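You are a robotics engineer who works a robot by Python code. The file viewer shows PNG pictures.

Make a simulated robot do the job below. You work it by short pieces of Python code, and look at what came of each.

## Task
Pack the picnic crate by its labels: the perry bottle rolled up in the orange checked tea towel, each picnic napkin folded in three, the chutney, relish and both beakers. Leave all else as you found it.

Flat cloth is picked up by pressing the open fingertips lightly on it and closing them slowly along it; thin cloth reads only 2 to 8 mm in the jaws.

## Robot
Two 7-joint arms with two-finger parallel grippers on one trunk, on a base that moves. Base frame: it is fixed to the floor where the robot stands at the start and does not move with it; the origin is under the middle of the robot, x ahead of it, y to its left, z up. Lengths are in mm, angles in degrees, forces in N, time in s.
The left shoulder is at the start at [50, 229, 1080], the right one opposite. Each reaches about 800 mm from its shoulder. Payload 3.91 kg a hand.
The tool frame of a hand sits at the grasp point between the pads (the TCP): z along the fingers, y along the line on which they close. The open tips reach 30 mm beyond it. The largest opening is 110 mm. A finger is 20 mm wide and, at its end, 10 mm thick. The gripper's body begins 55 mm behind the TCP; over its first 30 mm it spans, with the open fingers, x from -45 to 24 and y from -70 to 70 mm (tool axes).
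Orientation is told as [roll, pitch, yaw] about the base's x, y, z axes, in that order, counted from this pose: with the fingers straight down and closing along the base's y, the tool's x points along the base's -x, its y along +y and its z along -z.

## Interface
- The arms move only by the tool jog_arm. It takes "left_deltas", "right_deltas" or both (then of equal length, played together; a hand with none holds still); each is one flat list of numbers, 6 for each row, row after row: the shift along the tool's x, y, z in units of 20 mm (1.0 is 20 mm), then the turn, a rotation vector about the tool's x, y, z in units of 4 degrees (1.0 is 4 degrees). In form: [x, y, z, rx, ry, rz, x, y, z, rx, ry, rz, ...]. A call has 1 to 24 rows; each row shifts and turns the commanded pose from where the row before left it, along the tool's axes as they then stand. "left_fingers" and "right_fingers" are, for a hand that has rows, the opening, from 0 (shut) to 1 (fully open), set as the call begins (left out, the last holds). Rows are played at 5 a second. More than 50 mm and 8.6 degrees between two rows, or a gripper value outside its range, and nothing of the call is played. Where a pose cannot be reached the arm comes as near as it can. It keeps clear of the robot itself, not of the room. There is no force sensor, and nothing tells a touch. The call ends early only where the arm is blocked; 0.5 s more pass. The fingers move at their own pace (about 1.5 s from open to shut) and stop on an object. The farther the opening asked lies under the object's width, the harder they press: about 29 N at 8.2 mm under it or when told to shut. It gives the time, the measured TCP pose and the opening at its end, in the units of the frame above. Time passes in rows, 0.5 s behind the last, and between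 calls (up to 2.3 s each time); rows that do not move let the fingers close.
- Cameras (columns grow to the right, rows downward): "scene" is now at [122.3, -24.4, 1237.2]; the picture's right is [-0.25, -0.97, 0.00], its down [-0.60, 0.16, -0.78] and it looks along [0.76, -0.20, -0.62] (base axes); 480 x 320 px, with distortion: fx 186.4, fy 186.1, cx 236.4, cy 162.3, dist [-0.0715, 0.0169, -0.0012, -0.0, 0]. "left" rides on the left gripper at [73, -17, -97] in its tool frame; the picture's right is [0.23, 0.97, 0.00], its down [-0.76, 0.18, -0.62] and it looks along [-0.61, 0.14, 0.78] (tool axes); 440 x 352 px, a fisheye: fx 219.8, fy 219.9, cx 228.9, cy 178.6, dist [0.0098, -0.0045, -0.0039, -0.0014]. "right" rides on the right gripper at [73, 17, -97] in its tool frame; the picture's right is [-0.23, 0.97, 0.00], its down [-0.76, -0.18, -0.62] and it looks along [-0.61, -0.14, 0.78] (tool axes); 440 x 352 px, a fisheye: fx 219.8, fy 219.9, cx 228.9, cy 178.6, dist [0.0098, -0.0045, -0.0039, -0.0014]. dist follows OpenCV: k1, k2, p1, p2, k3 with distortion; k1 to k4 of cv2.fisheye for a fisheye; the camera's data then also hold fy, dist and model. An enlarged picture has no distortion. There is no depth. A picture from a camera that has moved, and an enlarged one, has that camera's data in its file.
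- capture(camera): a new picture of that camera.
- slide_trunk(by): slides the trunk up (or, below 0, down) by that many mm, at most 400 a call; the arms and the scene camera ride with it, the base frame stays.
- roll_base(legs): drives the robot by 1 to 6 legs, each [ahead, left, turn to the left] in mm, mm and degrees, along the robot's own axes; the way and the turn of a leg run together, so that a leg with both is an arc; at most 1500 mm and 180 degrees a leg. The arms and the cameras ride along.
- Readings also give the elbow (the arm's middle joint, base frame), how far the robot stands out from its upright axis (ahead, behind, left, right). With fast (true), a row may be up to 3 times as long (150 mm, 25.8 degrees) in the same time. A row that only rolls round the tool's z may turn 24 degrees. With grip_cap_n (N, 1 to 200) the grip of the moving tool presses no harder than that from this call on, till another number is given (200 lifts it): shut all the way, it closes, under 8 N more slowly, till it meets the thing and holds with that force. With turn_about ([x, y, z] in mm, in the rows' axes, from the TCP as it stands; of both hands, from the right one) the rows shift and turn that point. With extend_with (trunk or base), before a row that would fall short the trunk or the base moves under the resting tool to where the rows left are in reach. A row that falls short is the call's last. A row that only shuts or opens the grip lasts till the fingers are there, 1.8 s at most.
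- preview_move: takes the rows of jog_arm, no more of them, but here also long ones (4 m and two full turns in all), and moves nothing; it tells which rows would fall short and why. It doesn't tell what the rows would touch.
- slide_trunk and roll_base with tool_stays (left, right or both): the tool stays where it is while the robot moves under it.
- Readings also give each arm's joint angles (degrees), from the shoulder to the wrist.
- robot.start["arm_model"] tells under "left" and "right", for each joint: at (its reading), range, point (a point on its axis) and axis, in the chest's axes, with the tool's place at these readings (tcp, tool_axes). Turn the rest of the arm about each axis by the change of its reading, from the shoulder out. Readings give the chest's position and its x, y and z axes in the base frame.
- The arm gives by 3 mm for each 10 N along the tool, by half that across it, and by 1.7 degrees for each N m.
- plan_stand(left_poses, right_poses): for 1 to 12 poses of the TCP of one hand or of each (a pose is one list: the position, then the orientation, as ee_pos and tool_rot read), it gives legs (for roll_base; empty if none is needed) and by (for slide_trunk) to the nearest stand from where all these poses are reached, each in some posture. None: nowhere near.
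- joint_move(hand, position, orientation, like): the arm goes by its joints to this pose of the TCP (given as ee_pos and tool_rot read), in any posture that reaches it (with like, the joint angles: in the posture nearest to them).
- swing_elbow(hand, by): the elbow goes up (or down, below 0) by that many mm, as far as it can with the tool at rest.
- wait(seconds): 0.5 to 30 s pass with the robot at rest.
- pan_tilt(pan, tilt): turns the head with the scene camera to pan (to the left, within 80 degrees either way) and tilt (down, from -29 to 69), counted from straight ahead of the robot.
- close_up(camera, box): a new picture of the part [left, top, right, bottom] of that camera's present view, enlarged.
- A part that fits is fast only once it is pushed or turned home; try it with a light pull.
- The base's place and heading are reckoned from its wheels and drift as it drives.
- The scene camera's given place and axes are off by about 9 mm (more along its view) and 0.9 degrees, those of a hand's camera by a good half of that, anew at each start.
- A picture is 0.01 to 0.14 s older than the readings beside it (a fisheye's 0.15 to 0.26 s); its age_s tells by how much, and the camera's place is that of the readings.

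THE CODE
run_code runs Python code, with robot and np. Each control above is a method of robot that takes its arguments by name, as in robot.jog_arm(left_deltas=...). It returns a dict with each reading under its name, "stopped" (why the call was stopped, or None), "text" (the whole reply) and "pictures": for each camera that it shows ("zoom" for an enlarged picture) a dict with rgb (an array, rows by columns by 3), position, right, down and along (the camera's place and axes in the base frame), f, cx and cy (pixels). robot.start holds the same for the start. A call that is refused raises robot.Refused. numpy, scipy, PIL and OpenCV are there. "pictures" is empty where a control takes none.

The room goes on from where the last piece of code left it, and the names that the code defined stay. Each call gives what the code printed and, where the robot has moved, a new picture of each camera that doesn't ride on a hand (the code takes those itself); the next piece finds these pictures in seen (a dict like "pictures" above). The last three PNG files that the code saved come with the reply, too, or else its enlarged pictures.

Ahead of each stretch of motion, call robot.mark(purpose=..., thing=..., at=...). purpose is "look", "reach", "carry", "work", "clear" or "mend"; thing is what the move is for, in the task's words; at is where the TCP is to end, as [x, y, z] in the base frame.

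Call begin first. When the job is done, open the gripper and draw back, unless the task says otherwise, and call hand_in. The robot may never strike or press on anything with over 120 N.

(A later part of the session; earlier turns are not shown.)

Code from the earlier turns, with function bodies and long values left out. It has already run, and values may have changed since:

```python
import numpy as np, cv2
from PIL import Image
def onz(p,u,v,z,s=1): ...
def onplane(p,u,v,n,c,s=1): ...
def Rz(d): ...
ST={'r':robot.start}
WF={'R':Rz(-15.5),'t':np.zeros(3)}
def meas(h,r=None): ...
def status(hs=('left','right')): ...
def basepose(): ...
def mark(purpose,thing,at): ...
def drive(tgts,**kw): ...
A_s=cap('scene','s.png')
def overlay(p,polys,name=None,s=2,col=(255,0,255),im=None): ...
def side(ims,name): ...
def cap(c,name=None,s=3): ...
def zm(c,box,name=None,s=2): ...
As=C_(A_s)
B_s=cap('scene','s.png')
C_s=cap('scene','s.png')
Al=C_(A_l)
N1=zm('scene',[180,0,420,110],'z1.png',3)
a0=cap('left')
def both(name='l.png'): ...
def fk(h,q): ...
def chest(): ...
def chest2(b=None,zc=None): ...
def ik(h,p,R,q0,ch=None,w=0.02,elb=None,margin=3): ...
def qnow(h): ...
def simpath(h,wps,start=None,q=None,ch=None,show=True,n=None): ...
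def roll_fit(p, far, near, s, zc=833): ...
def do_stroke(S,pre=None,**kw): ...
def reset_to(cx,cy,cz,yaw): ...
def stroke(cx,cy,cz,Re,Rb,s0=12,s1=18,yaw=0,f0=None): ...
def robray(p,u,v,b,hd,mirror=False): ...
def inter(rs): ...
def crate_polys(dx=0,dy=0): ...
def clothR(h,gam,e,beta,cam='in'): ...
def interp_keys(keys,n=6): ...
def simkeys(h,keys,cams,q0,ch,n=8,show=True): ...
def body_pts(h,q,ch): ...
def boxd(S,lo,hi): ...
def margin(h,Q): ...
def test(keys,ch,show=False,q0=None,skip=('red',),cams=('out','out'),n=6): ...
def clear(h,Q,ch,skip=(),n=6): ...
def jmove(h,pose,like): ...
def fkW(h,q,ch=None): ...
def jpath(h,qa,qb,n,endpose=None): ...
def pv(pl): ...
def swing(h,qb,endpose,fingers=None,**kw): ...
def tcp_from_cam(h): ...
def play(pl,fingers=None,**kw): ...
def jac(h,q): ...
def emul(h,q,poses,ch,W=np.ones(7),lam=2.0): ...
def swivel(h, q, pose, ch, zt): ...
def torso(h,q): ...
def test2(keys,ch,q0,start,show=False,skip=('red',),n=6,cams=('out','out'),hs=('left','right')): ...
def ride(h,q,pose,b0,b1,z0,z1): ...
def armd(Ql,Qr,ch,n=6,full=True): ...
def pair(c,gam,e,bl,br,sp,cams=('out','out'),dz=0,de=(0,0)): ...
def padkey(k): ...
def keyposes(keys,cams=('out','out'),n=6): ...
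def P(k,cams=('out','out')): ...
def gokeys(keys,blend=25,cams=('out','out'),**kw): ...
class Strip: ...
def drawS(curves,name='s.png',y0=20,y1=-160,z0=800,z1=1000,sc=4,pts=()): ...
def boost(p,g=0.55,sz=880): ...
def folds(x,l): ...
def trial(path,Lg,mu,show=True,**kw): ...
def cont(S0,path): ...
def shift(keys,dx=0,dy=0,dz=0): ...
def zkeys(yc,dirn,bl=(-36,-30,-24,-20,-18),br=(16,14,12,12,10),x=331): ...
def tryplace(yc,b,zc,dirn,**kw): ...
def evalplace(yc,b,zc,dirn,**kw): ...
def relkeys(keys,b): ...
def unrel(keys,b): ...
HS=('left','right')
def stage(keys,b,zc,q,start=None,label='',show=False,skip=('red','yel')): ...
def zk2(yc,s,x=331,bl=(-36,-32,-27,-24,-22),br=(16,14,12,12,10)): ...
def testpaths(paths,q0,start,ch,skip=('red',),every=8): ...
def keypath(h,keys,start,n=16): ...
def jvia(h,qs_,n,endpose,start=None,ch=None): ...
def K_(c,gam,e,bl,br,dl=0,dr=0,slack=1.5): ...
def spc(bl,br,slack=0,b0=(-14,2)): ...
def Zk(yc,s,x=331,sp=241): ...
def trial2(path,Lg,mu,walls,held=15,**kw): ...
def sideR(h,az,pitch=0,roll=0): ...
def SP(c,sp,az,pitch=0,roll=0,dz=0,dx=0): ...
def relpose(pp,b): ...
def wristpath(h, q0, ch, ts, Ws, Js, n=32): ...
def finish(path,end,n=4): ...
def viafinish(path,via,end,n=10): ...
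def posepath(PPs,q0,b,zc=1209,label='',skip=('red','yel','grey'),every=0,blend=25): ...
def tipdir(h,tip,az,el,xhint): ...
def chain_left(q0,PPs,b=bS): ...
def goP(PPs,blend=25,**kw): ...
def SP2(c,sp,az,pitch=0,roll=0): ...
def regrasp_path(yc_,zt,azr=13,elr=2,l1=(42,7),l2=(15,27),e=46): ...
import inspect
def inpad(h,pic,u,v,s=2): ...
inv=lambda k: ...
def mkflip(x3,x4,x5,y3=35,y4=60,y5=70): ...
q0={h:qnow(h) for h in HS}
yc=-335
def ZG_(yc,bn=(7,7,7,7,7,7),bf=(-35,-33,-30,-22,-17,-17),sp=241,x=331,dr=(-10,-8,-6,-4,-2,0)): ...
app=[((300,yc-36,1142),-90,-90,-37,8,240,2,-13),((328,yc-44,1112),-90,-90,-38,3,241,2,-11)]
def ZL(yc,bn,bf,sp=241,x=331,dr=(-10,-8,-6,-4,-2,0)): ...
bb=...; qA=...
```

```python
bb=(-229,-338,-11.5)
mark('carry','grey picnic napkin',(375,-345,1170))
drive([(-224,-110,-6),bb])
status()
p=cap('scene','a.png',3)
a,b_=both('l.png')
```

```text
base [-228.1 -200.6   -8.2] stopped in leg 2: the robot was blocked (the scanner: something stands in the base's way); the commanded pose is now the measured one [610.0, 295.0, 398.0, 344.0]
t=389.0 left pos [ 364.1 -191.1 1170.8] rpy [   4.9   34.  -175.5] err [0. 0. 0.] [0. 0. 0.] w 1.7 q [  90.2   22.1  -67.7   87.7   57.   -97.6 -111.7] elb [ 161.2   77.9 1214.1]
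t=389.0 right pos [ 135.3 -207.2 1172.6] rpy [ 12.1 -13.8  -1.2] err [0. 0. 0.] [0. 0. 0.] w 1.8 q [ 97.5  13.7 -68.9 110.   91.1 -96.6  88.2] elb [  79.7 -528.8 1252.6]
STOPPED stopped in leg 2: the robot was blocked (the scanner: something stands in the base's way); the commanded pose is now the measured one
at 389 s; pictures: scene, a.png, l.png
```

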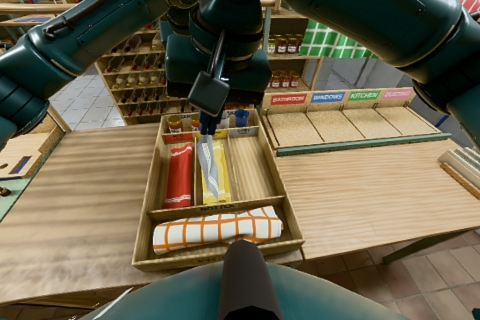

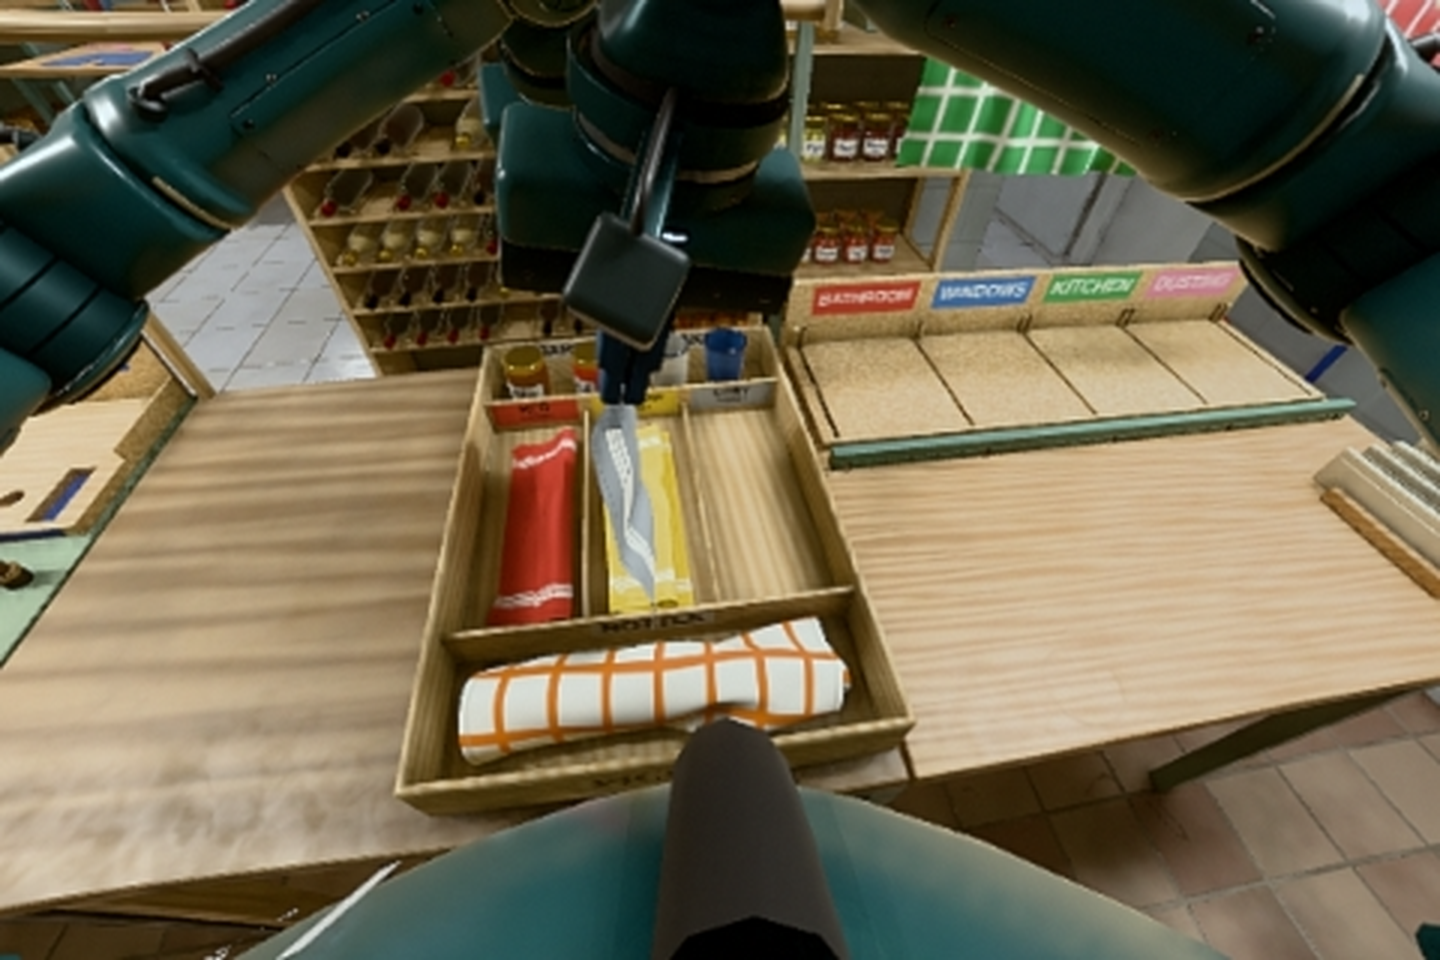

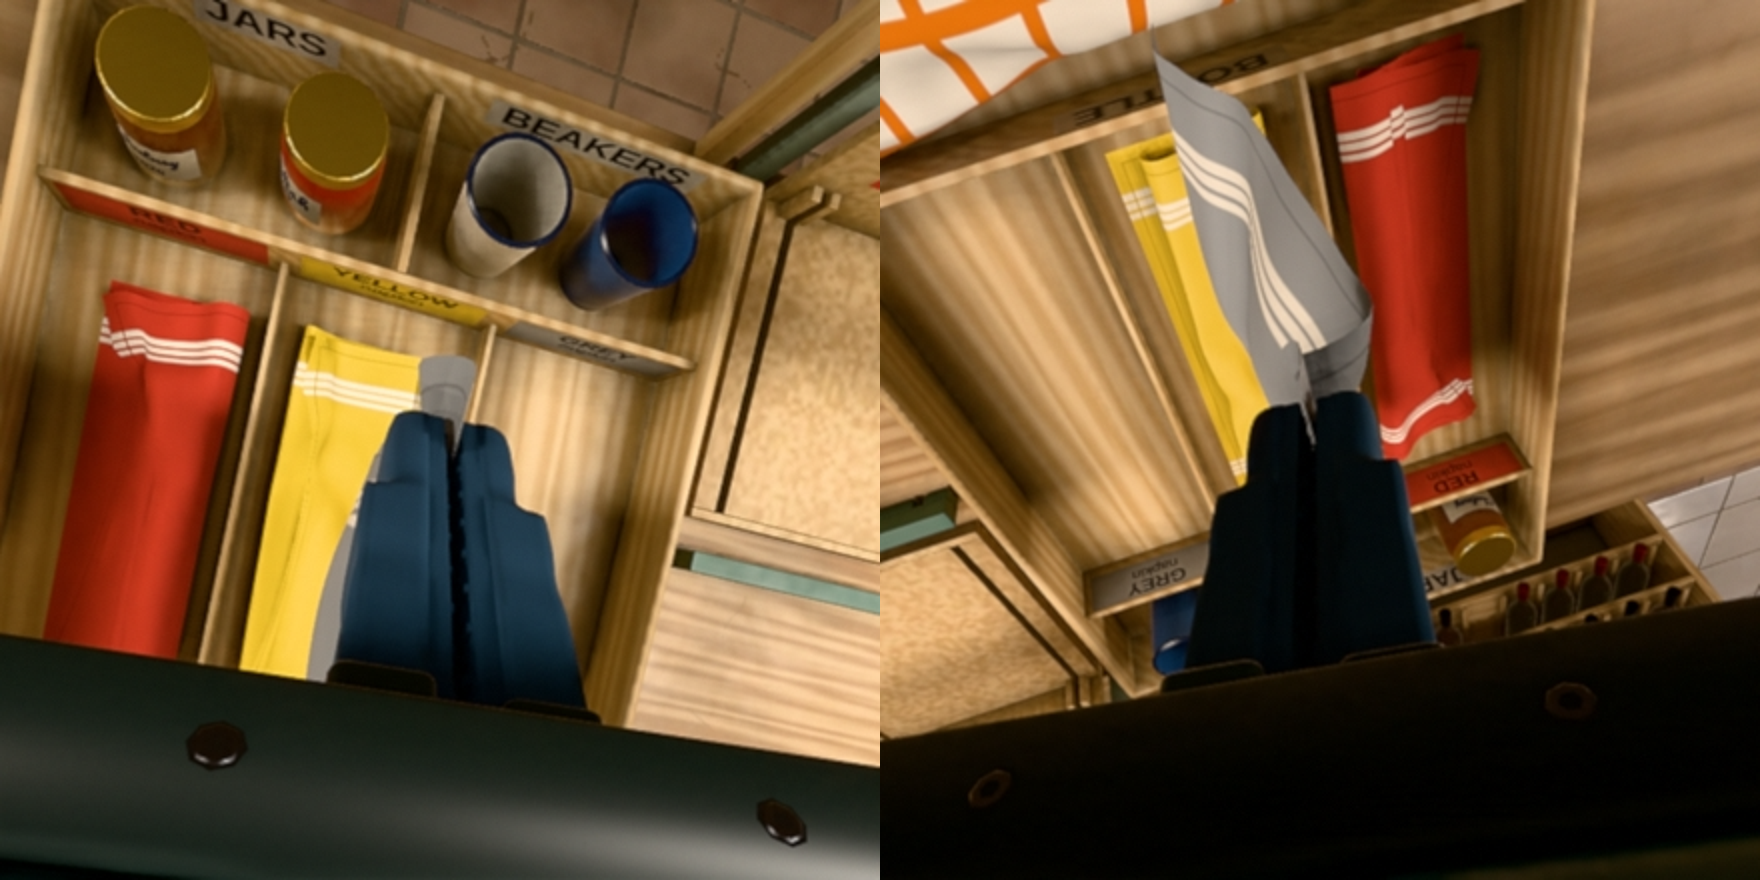

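```python
print(robot.start['stands out']); print(ST['r']['text'])
q0={h:qnow(h) for h in HS}; b=basepose()
for hd in (-20,-25,-30):
  bb=(-230,-198,hd)
  qA=stage(app,bb,1209,q0,label='approach %s'%hd)
  for bn,bf in [((2,2,2,2,2,4),(-35,-33,-28,-21,-17,-18))]:
        q1=stage(ZL(yc,bn,bf),bb,1209,qA,label=str((bb,bn,bf)))
```

```text
[521.0, 295.0, 456.0, 533.0]
time: 389.0
left_ee_pos: [908.5, 380.1, 1170.8]
left_tool_rot: [4.9, 34.0, -11.0]
left_gripper_width: 1.7
left_joint angles: [90.2, 22.1, -67.7, 87.7, 57.0, -97.6, -111.7]
left_elbow: [1032.2, 66.7, 1214.1]
right_ee_pos: [1133.3, 334.5, 1172.6]
right_tool_rot: [12.1, -13.8, 163.3]
right_gripper_width: 1.8
right_joint angles: [97.5, 13.7, -68.9, 110.0, 91.1, -96.6, 88.2]
right_elbow: [1272.8, 629.6, 1252.6]
trunk travel left (down, up): [-425.0, 78.0]
robot x, y, heading: [1481.7, 231.0, 156.3]
stands out: [610.0, 295.0, 398.0, 344.0]
chest position: [1481.5, 228.2, 1205.1]
chest axes: [[-0.9145, 0.4046, 0.0], [-0.4046, -0.9145, 0.0], [0.0, 0.0, 1.0]]
head pan, tilt: [0.1, 48.1]
stopped in leg 2: the robot was blocked (the scanner: something stands in the base's way); the commanded pose is now the measured one
-- approach -20
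left err 0 jump 2 torso 57 margin [ 77.  26.  72.  50. 115.  22.  58.] {'rail': (24, 1.0, 13)}
right err 0 jump 2 torso 89 margin [ 77.  42.  77.  47.  68.  15. 116.] {}
  arms (24, 1.0, (4, 24))
-- ((-230, -198, -20), (2, 2, 2, 2, 2, 4), (-35, -33, -28, -21, -17, -18))
left err 26 jump 16 torso 21 margin [81.  8. 73.  2. 96. 29. 26.] {'rail': (25, 0.0, 13), 'wallR': (27, 3.2, 10), 'back': (31, 4.0, 10), 'floor': (13, 4.0, 10)}
right err 0 jump 3 torso 47 margin [ 82.  24.  50.  57.  73.  16. 114.] {'wallR': (18, 3.0, 10), 'divB': (19, 4.0, 11), 'roll': (23, 3.8, 11), 'floor': (17, 4.0, 10)}
  arms (1, 4.0, (2, 5))
-- approach -25
left err 0 jump 1 torso 75 margin [ 78.  35.  73.  59. 115.  19.  62.] {'rail': (24, 1.0, 13)}
right err 0 jump 2 torso 75 margin [ 77.  35.  76.  53.  68.  15. 120.] {}
  arms (28, 1.0, (4, 24))
-- ((-230, -198, -25), (2, 2, 2, 2, 2, 4), (-35, -33, -28, -21, -17, -18))
left err 5 jump 16 torso 35 margin [ 83.  16.  73.  11. 108.  27.  40.] {'rail': (25, 0.0, 13), 'wallR': (18, 3.2, 10), 'floor': (17, 4.0, 10)}
right err 0 jump 3 torso 33 margin [ 81.  17.  49.  63.  73.  17. 118.] {'wallR': (18, 3.0, 10), 'divB': (19, 4.0, 11), 'roll': (23, 3.8, 11), 'floor': (17, 4.0, 10)}
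  arms (31, 3.0, (3, 5))
-- approach -30
left err 0 jump 1 torso 91 margin [ 79.  44.  74.  67. 115.  16.  64.] {'rail': (24, 1.0, 13)}
right err 0 jump 2 torso 61 margin [ 76.  28.  75.  58.  68.  16. 124.] {}
  arms (30, 1.0, (5, 8))
-- ((-230, -198, -30), (2, 2, 2, 2, 2, 4), (-35, -33, -28, -21, -17, -18))
left err 0 jump 10 torso 64 margin [ 84.  31.  74.  32. 108.  24.  49.] {'rail': (25, 0.0, 13), 'wallR': (18, 3.0, 10), 'floor': (17, 4.0, 10)}
right err 0 jump 3 torso 20 margin [ 80.  10.  47.  61.  73.  18. 122.] {'wallR': (18, 3.0, 10), 'divB': (19, 4.0, 11), 'roll': (23, 3.8, 11), 'floor': (17, 4.0, 10)}
  arms (41, 0.0, (5, 8))
at 389 s; pictures: none, as the robot has not moved
```

```python
pics={n:v for n,v in globals().items() if isinstance(v,dict) and 'rgb' in v and 'position' in v}
print(len(pics))
for n,v in pics.items():
    print(n,v['rgb'].shape[:2],np.round(v['position']),np.round(v['along'],2),round(v['f']))
import os; print(os.listdir('.'))
```

```text
78
p (320, 480) [-101. -215. 1336.] [ 0.7 -0.1 -0.8] 186
P1 (320, 480) [ 123.   44. 1260.] [ 0.8  0.4 -0.4] 186
z (320, 480) [ -12.  137. 1389.] [ 0.9 -0.  -0.3] 186
P0 (320, 480) [ 122.  -24. 1237.] [ 0.8 -0.2 -0.6] 186
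PL0 (352, 440) [ 401.  148. 1171.] [ 0.6  0.1 -0.8] 220
PR0 (352, 440) [ 281. -201. 1173.] [ 0.6 -0.1 -0.8] 220
P2 (320, 480) [  65.   98. 1260.] [ 0.3  0.8 -0.4] 186
P3 (320, 480) [  81.  -90. 1260.] [ 0.5 -0.8 -0.4] 186
a (440, 440) [ 370. -167. 1293.] [-0.1 -0.2 -1. ] 359
d (320, 480) [ -41. -130. 1340.] [ 0.7 -0.  -0.8] 1213
P0w (320, 480) [ 124.    9. 1237.] [ 0.8  0.  -0.6] 186
P1w (320, 480) [ 107.   75. 1260.] [ 0.7  0.6 -0.4] 186
P2w (320, 480) [  36.  111. 1260.] [ 0.1  0.9 -0.4] 186
P3w (320, 480) [ 102.  -65. 1260.] [ 0.7 -0.6 -0.4] 186
PL0w (352, 440) [ 347.  250. 1171.] [ 0.6  0.3 -0.8] 220
PR0w (352, 440) [ 324. -118. 1173.] [ 0.6  0.  -0.8] 220
A_s (320, 480) [ 153.  274. 1243.] [ 0.8 -0.  -0.6] 186
A_l (352, 440) [ 612.  335. 1072.] [-0.3  0.5 -0.8] 220
A_r (352, 440) [ 180.  -23. 1171.] [ 0.5 -0.4 -0.8] 220
A_z (320, 480) [ 153.  274. 1243.] [ 0.8 -0.  -0.6] 481
zl1 (440, 440) [ 83. 317. 932.] [-0.1  0.6 -0.8] 516
zl2 (440, 440) [ 388.  288. 1013.] [ 0.4 -0.4  0.8] 1174
zr1 (440, 440) [ 84. 208. 934.] [-0.1 -0.6 -0.8] 485
zr2 (440, 440) [ 109.  162. 1256.] [ 0.8  0.1 -0.6] 482
zs (320, 480) [ -34.  138. 1336.] [ 0.7 -0.  -0.8] 732
zc1 (440, 440) [ 612.  335. 1072.] [-0.3  0.5 -0.8] 488
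zc2 (320, 480) [ 153.  274. 1243.] [ 0.8 -0.  -0.6] 457
zc3 (440, 440) [ 612.  335. 1072.] [-0.3  0.5 -0.8] 401
Az (320, 480) [ 166.  274. 1235.] [ 0.8 -0.  -0.6] 481
Zc (320, 480) [ 166.  274. 1235.] [ 0.8 -0.  -0.6] 457
PL (352, 440) [ 344.  244. 1175.] [ 0.6  0.3 -0.8] 220
Pp0 (320, 480) [ 135.    5. 1228.] [ 0.8  0.  -0.6] 186
Pp1 (320, 480) [ 116.   80. 1254.] [ 0.7  0.6 -0.4] 186
As (320, 480) [ 166.  274. 1235.] [ 0.8 -0.  -0.6] 186
z2 (320, 480) [ -44. -130. 1296.] [ 0.6 -0.  -0.8] 393
B_s (320, 480) [   93. -1391.  1324.] [ 0.8 -0.  -0.6] 186
C_s (320, 480) [1370.  167. 1324.] [-0.8 -0.  -0.6] 186
Z1 (320, 480) [1370.  167. 1324.] [-0.8 -0.  -0.6] 765
Z2 (320, 480) [1370.  167. 1324.] [-0.8 -0.  -0.6] 448
Z3 (320, 480) [1370.  167. 1324.] [-0.8 -0.  -0.6] 438
zr (440, 440) [ 109.  162. 1256.] [ 0.8  0.1 -0.6] 507
Al (352, 440) [ 612.  333. 1075.] [-0.3  0.5 -0.8] 220
N1 (320, 480) [-232.  251. 1324.] [ 0.8  0.  -0.6] 347
pl (352, 440) [ 388.  288. 1013.] [ 0.4 -0.4  0.8] 220
c (440, 440) [ 512. -136. 1397.] [-0.2  1.  -0.1] 432
a0 (352, 440) [239. 197. 929.] [-0.1  0.7 -0.7] 220
a1 (440, 440) [ 110. -164. 1053.] [ 0.7 -0.1 -0.7] 876
pr (352, 440) [ 404.  -57. 1028.] [0.3 0.7 0.7] 220
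zb (320, 480) [-108.  266. 1293.] [ 0.6 -0.  -0.8] 735
zz (320, 480) [-107.  266. 1295.] [ 0.6 -0.  -0.8] 630
z1 (320, 480) [ -43. -130. 1296.] [ 0.6 -0.  -0.8] 325
Z (320, 480) [-108.  266. 1294.] [ 0.6 -0.  -0.8] 268
zc_ (320, 480) [ -32.   90. 1315.] [ 0.8  0.1 -0.7] 299
zr_ (320, 480) [ -32.   90. 1315.] [ 0.8  0.1 -0.7] 673
Ps69 (320, 480) [ -32.   90. 1314.] [ 0.8  0.1 -0.7] 186
Ps130 (320, 480) [ -24. -140. 1337.] [ 0.9 -0.1 -0.5] 186
ZR (320, 480) [ -24. -140. 1337.] [ 0.9 -0.1 -0.5] 623
ZY (320, 480) [ -24. -140. 1337.] [ 0.9 -0.1 -0.5] 533
ZG (320, 480) [ -24. -140. 1337.] [ 0.9 -0.1 -0.5] 534
zl (320, 480) [ -12.  137. 1390.] [ 0.9 -0.  -0.3] 1758
b1 (320, 480) [-102. -224. 1336.] [ 0.7 -0.1 -0.8] 1826
pl0 (352, 440) [ 280.   11. 1088.] [ 0.4 -0.7  0.5] 220
pr0 (352, 440) [ 282. -384. 1075.] [0.4 0.7 0.5] 220
zs_ (320, 480) [ -23. -140. 1377.] [ 0.9 -0.1 -0.5] 625
ps (320, 480) [ -41. -130. 1336.] [ 0.7 -0.  -0.8] 235
c1 (440, 440) [ 470. -155. 1082.] [-0.3 -0.1 -0.9] 1016
b2 (320, 480) [ -12.  137. 1390.] [ 0.9 -0.  -0.3] 2174
a2 (440, 440) [ 418.  386. 1365.] [-0.2 -0.8 -0.6] 783
b3 (320, 480) [ -41. -130. 1340.] [ 0.7 -0.  -0.8] 1792
a3 (440, 440) [ 117.  -28. 1188.] [ 0.8 -0.  -0.6] 470
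sL (320, 480) [ -12.  137. 1390.] [ 0.9 -0.  -0.3] 1807
sR (320, 480) [ -12.  137. 1390.] [ 0.9 -0.  -0.3] 1811
hL (440, 440) [358. 296. 988.] [ 0.5 -0.4  0.8] 692
hR (440, 440) [370. -63. 997.] [0.4 0.6 0.6] 657
z_ (320, 480) [-100.  203. 1340.] [ 0.7 -0.  -0.8] 623
b_ (440, 440) [  44. -213. 1257.] [ 0.8  0.  -0.6] 359
c2 (440, 440) [ 415. -119. 1361.] [-0.2  0.8 -0.6] 775
zs2 (320, 480) [ -34.  138. 1336.] [ 0.7 -0.  -0.8] 730
['now.json', '.link', 'r.png', 'l2.png', '.new', 'a.png', '.mark', 's.png', '.shown', 's2.png', 'z3.png', 'z1.png', 's1.png', 'l.png', 'z.png', 'printed.txt', 'pics', 'z2.png', 'm.png']
at 389 s; pictures: none, as the robot has not moved
```

```python
side([Image.fromarray(q['rgb']).resize((960,640)) for q in (C_s,B_s)],'a.png')
side([Image.fromarray(q['rgb']).resize((880,704)) for q in (cap('right'),cap('left'))],'m.png')
side([Image.fromarray(q['rgb']).resize((880,704)) for q in (a0,Al)],'s.png')
```

```text
at 389 s; pictures: a.png, m.png, s.png
```

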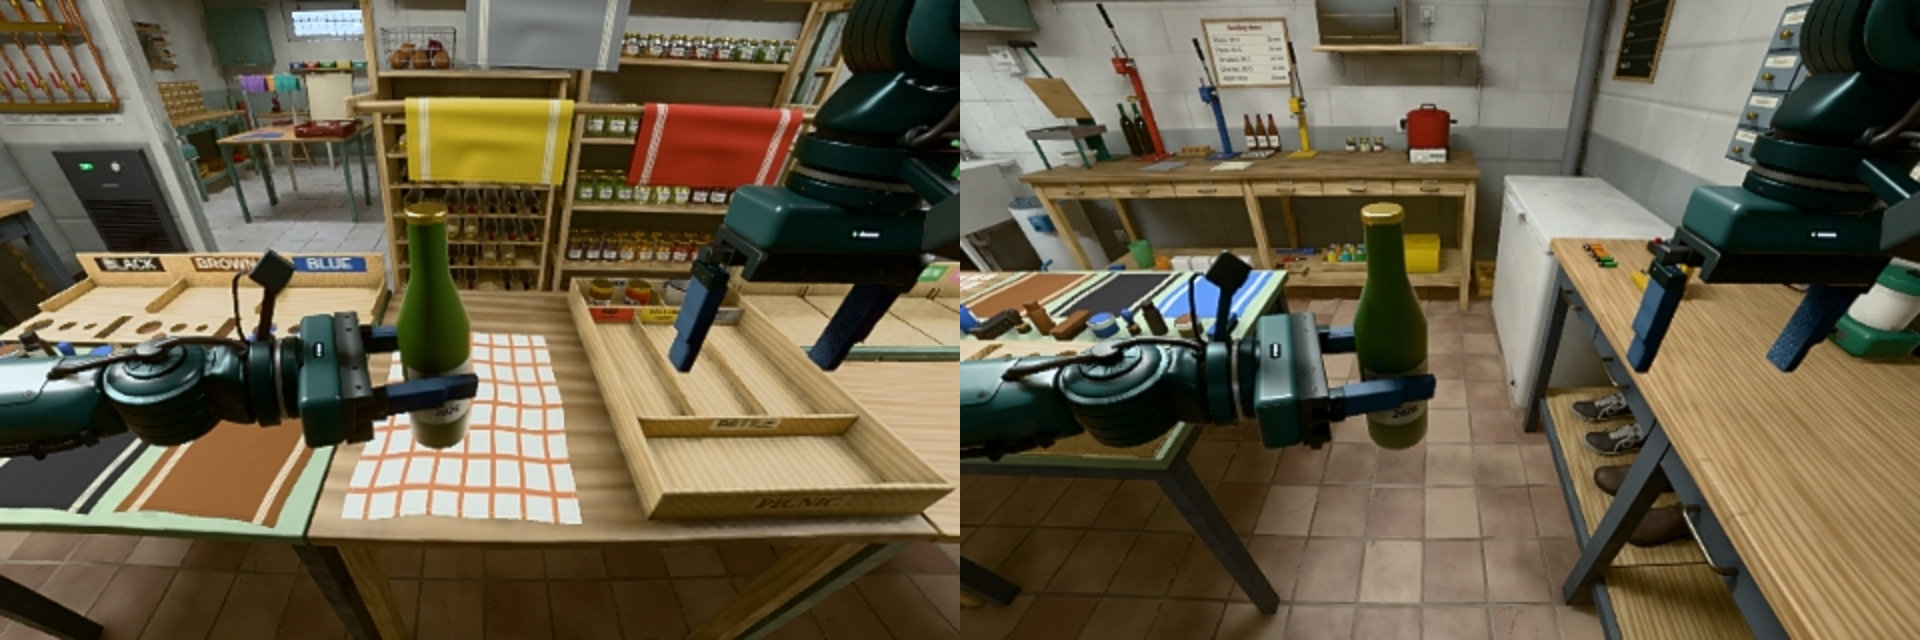

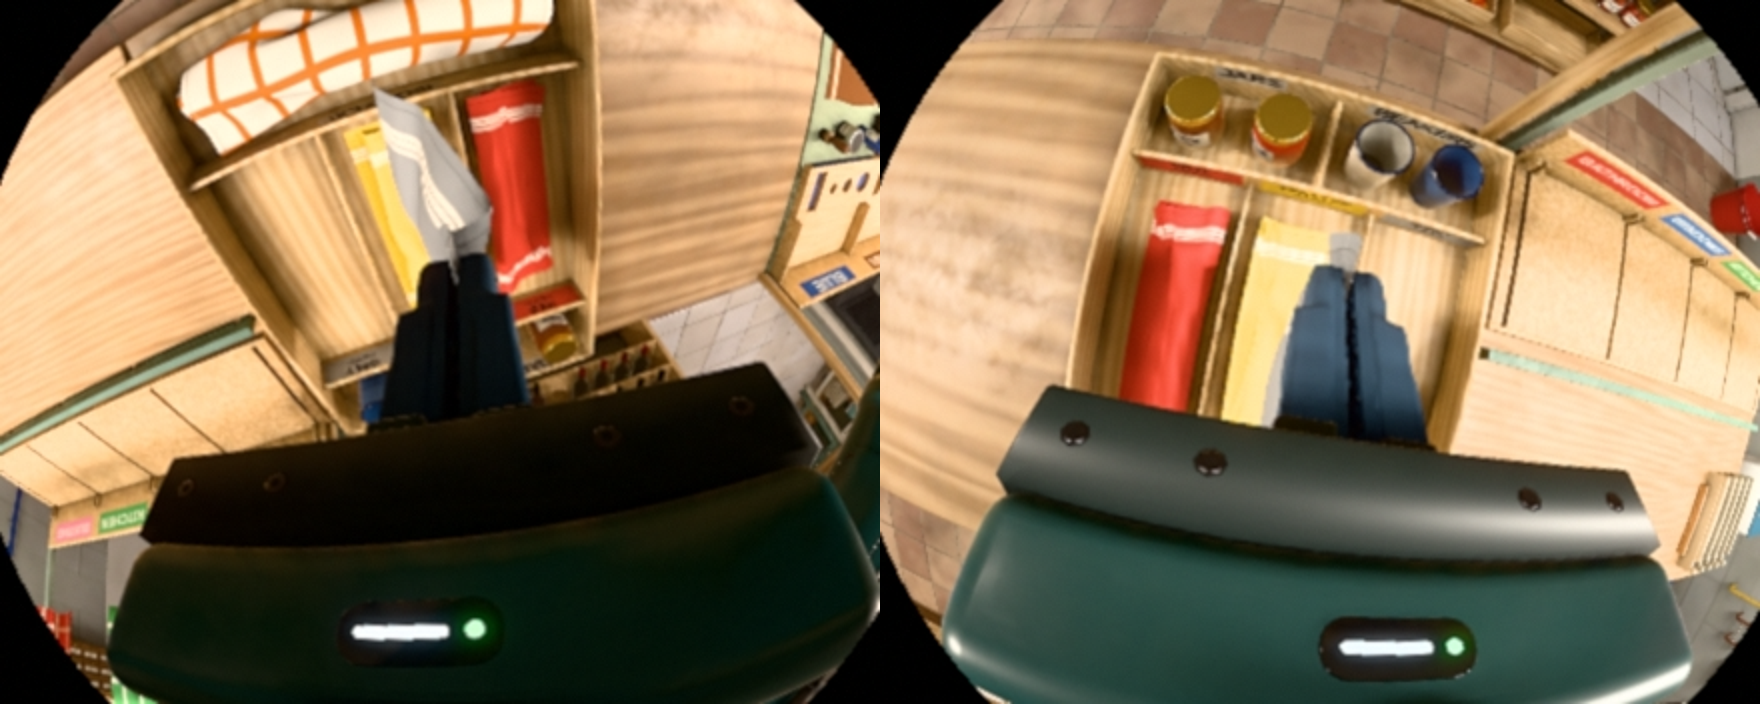

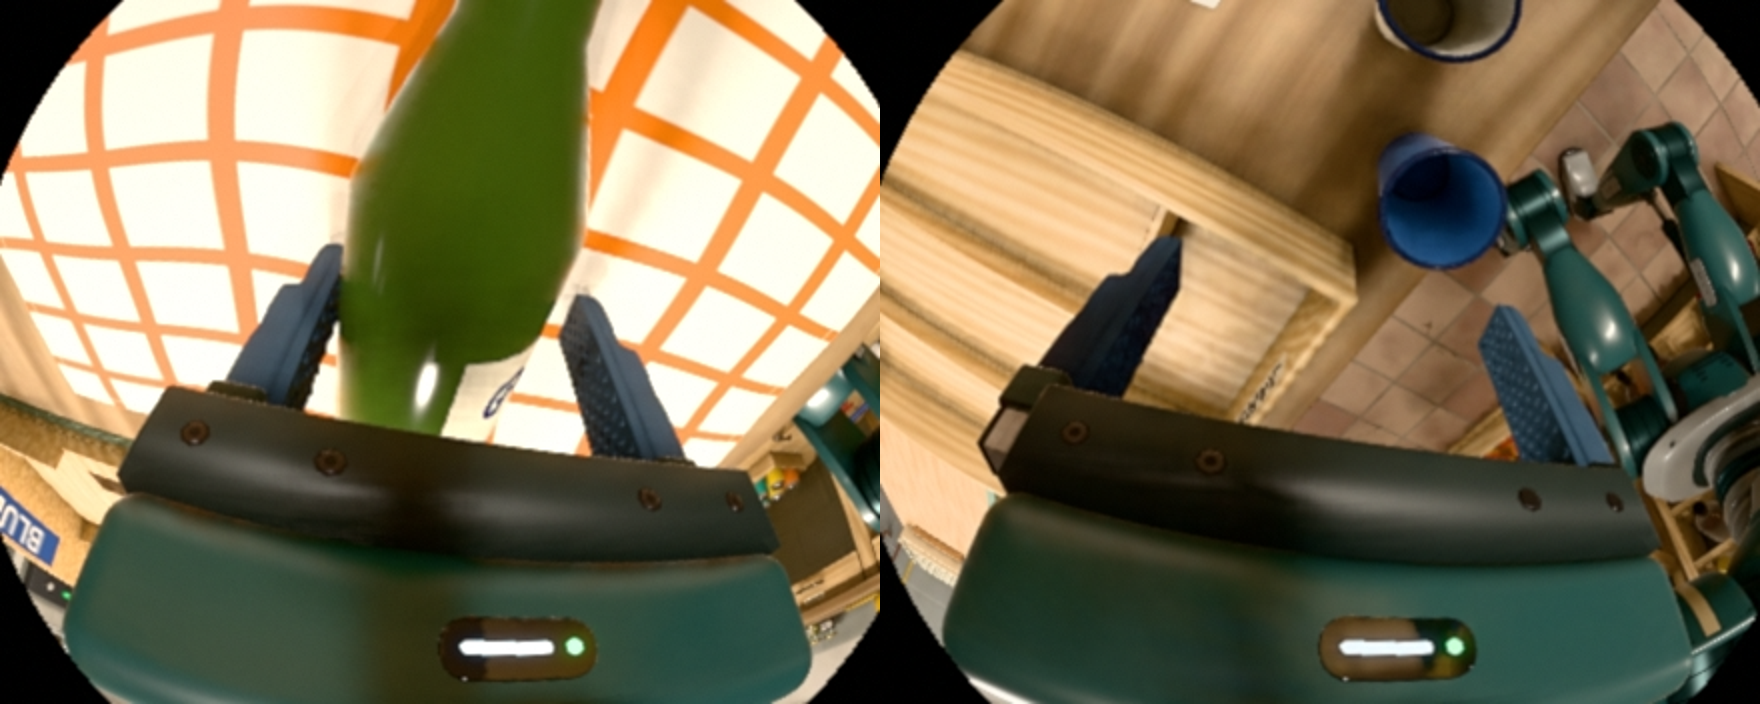

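```python
Cn=dict(C_s); 
for k in ('position','right','down','along'): Cn[k]=N1[k]
im=Image.fromarray(C_s['rgb']).crop((300,240,480,320)).resize((1440,640),Image.LANCZOS); im.save('a.png')
print('table corner',onz(Cn,938,538,800,2), 'crate corner',onz(Cn,951,490,873,2))
for nm,uv in {'wood leg left edge':(690,632),'wood leg left edge top':(800,546),'wood leg right':(752,635),'wood leg right top':(865,546),'grey leg right':(790,635),'grey leg r top':(925,546)}.items():
    print(nm,[onplane(Cn,*uv,(1,0,0),x,2).round() for x in (20,40,60,80)])
im=Image.fromarray(Al['rgb']).crop((280,30,440,260)).resize((960,1380),Image.LANCZOS); im.save('s.png')
print(A_s['position'],As['position'])
for nm,uv in {'knee1':(1535-880,195),'knee2':(1660-880,150),'foot2':(1577-880,160),'heel':(1590-880,215)}.items():
    print(nm,[onz(Al,*uv,z,2).round() for z in (30,300,400,500)])
```

```text
table corner [  -3.4 -408.   800. ] crate corner [  26.2 -400.6  873. ]
wood leg left edge [array([  20., -251.,  287.]), array([  40., -291.,  205.]), array([  60., -330.,  123.]), array([  80., -370.,   41.])]
wood leg left edge top [array([  20., -267.,  724.]), array([  40., -308.,  676.]), array([  60., -349.,  628.]), array([  80., -390.,  581.])]
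wood leg right [array([  20., -416.,  250.]), array([  40., -469.,  165.]), array([  60., -521.,   80.]), array([  80., -574.,   -5.])]
wood leg right top [array([  20., -379.,  719.]), array([  40., -428.,  671.]), array([  60., -478.,  623.]), array([  80., -528.,  574.])]
grey leg right [array([  20., -512.,  244.]), array([  40., -573.,  158.]), array([  60., -633.,   72.]), array([  80., -694.,  -14.])]
grey leg r top [array([  20., -477.,  718.]), array([  40., -535.,  670.]), array([  60., -592.,  622.]), array([  80., -650.,  574.])]
[ 153.1  274.  1243. ] [ 165.8  274.3 1234.6]
knee1 [array([ 24., 308.,  30.]), array([176., 315., 300.]), array([232., 317., 400.]), array([288., 319., 500.])]
knee2 [array([-188.,  -54.,   30.]), array([ 19.,  46., 300.]), array([ 95.,  83., 400.]), array([172., 120., 500.])]
foot2 [array([ -4., 159.,  30.]), array([155., 204., 300.]), array([214., 221., 400.]), array([273., 237., 500.])]
heel [array([-149.,  241.,   30.]), array([ 48., 265., 300.]), array([120., 274., 400.]), array([193., 282., 500.])]
at 389 s; pictures: a.png, s.png
```

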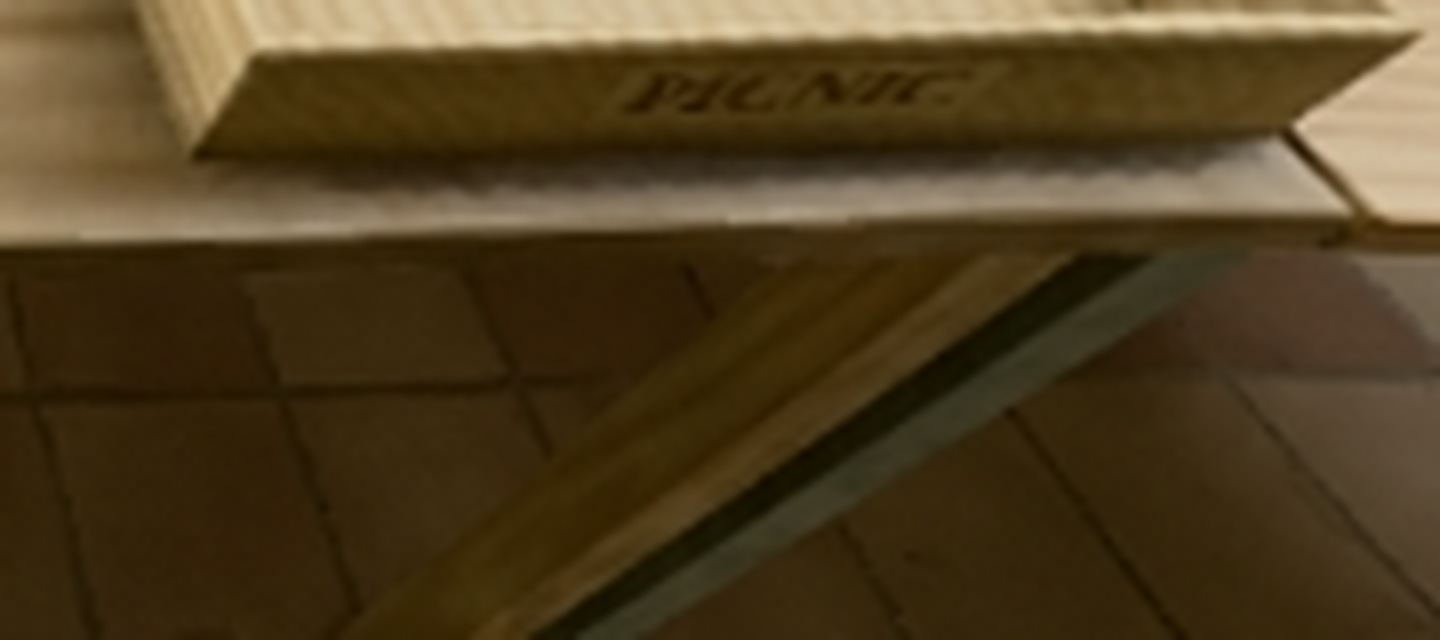

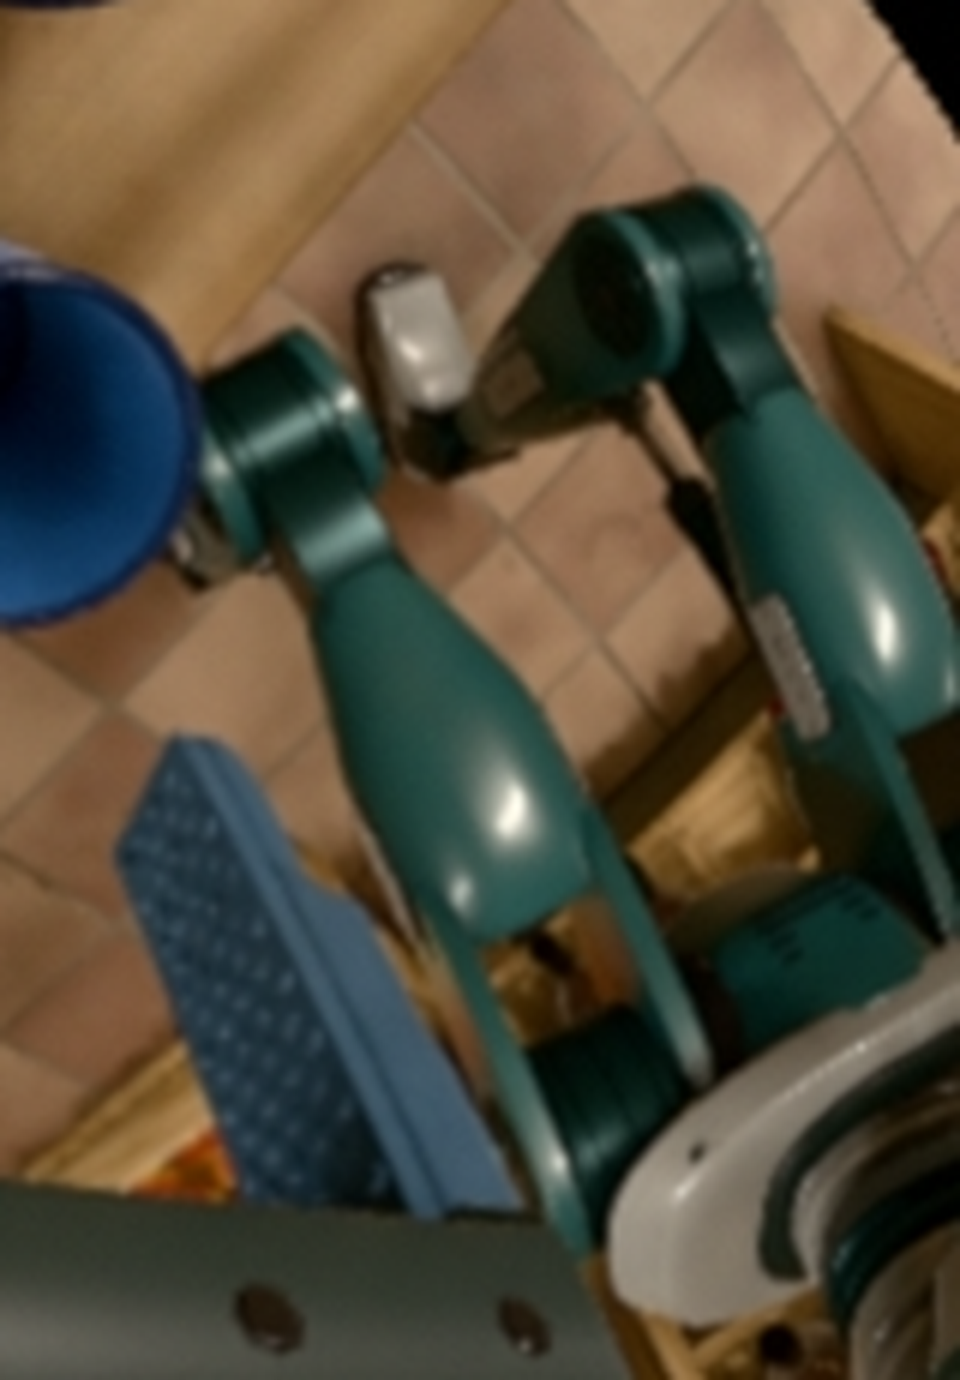

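```python
for bb in [(-238,-196,-31),(-240,-195,-34),(-248,-195,-35)]:
    qA=stage(app,bb,1209,q0,label='approach %s'%(bb,))
    q1=stage(ZL(yc,(2,2,2,2,2,4),(-35,-33,-28,-21,-17,-18)),bb,1209,qA,label=str(bb))
    for h in HS:
        p,R=meas(h); t=p+30*R[:,2]; rel=Rz(-b[2])@(t-[b[0],b[1],0]); print(h,'tips after turn',Rz(bb[2])@rel+[bb[0],bb[1],0])
```

```text
-- approach (-238, -196, -31)
left err 0 jump 1 torso 93 margin [ 79.  45.  74.  66. 115.  16.  63.] {'rail': (24, 1.0, 13)}
right err 0 jump 2 torso 56 margin [ 76.  26.  75.  61.  69.  16. 126.] {}
  arms (30, 1.0, (5, 8))
-- (-238, -196, -31)
left err 0 jump 11 torso 64 margin [ 84.  31.  74.  29. 107.  25.  47.] {'rail': (25, 0.0, 13), 'wallR': (18, 3.0, 10), 'floor': (17, 4.0, 10)}
right err 0 jump 3 torso 15 margin [ 79.   8.  47.  57.  73.  18. 125.] {'wallR': (18, 3.0, 10), 'divB': (19, 4.0, 11), 'roll': (23, 3.8, 11), 'floor': (17, 4.0, 10)}
  arms (41, 0.0, (5, 8))
left tips after turn [ 326.7 -424.4 1146. ]
right tips after turn [ 103.4 -340.  1144.1]
-- approach (-240, -195, -34)
left err 0 jump 1 torso 102 margin [ 79.  49.  74.  66. 115.  15.  65.] {'rail': (24, 1.0, 13)}
right err 0 jump 2 torso 47 margin [ 75.  21.  74.  63.  69.  16. 129.] {}
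  arms (30, 1.0, (5, 8))
-- (-240, -195, -34)
left err 0 jump 9 torso 77 margin [ 85.  38.  74.  37. 107.  24.  51.] {'rail': (25, 0.0, 13), 'wallR': (18, 3.0, 10), 'floor': (17, 4.0, 10)}
right err 0 jump 3 torso 6 margin [ 79.   3.  46.  52.  73.  18. 128.] {'wallR': (18, 3.0, 10), 'divB': (19, 4.0, 11), 'roll': (23, 3.8, 11), 'floor': (17, 4.0, 10)}
  arms (41, 0.0, (5, 8))
left tips after turn [ 311.9 -452.6 1146. ]
right tips after turn [  93.4 -356.7 1144.1]
-- approach (-248, -195, -35)
left err 0 jump 1 torso 104 margin [ 79.  51.  75.  67. 115.  16.  64.] {'rail': (24, 1.0, 13)}
right err 0 jump 3 torso 41 margin [ 75.  18.  74.  58.  69.  16. 131.] {}
  arms (30, 1.0, (5, 8))
-- (-248, -195, -35)
left err 0 jump 9 torso 78 margin [ 85.  38.  75.  35. 107.  24.  50.] {'rail': (25, 0.0, 13), 'wallR': (18, 3.0, 10), 'floor': (17, 4.0, 10)}
right err 10 jump 10 torso 0 margin [ 78.   2.  48.  47.  73.  18. 131.] {'wallR': (18, 3.0, 10), 'divB': (16, 4.0, 11), 'roll': (21, 4.0, 11), 'floor': (16, 4.0, 10)}
  arms (41, 0.0, (5, 8))
left tips after turn [ 299.4 -462.2 1146. ]
right tips after turn [  82.5 -362.5 1144.1]
at 389 s; pictures: none, as the robot has not moved
```

```python
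bb=(-238,-196,-30.5)
mark('carry','grey picnic napkin',(315,-410,1170))
drive([bb])
status()
p=cap('scene','a.png',3)
overlay_src=inspect.getsource(overlay); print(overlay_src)
```

```text
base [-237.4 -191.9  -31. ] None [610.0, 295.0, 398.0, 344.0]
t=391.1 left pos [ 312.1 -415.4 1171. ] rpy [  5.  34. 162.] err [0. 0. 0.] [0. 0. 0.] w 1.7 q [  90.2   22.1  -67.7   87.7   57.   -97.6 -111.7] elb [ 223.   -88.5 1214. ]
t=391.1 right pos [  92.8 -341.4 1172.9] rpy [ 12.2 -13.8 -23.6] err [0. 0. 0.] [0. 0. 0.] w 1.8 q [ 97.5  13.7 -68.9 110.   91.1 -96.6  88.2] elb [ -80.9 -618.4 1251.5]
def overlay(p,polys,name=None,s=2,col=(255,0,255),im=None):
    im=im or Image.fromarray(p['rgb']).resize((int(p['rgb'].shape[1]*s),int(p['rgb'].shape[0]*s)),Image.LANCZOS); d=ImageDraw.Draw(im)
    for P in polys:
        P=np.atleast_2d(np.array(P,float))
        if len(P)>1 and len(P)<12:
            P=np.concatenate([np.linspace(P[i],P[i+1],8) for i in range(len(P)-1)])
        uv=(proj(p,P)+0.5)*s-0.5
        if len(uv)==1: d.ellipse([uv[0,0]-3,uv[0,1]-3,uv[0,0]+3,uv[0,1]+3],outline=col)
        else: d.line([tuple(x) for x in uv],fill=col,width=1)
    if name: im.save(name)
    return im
at 391 s; pictures: scene, a.png
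```

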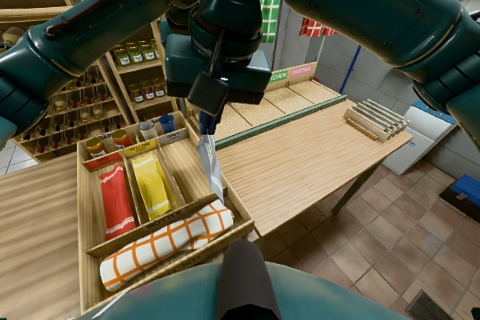

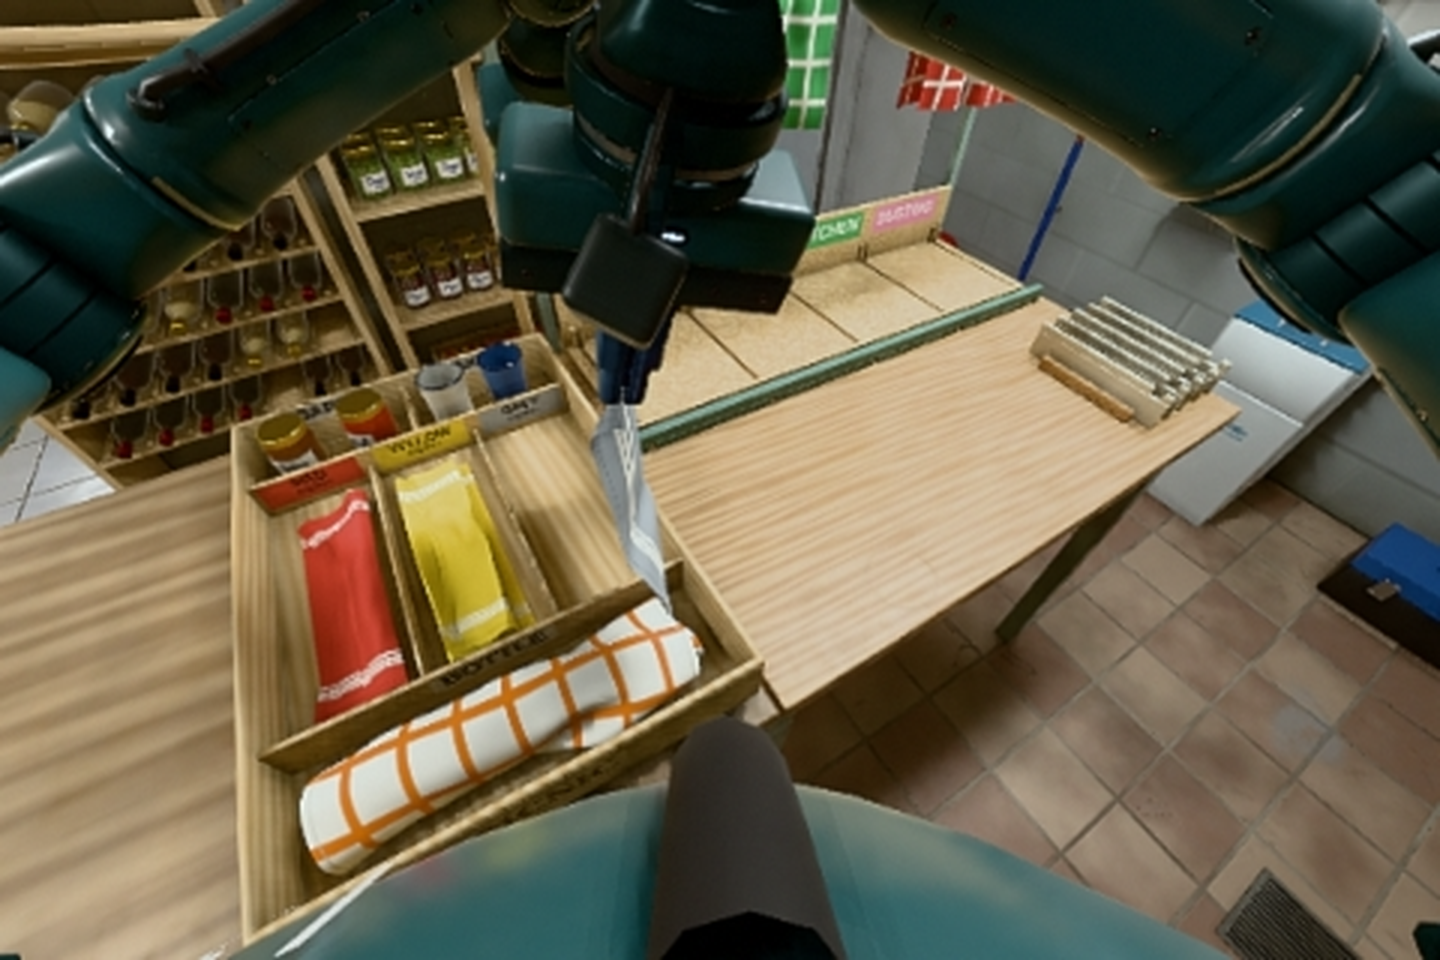

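```python
zs=zm('scene',[60,100,300,260]); overlay(zs,crate_polys(),'s.png',3)
pl=cap('left'); pr=cap('right')
zl=zm('left',[40,40,300,300]); zr=zm('right',[140,20,420,300])
overlay(zl,crate_polys(),'l.png',2.5); overlay(zr,crate_polys(),'r.png',2.5)
print(WF)
```

```text
{'R': array([[-1. , -0.3,  0. ],
       [ 0.3, -1. ,  0. ],
       [ 0. ,  0. ,  1. ]]), 't': array([1208.3,   98.7,    0. ])}
at 393 s; pictures: s.png, l.png, r.png
```

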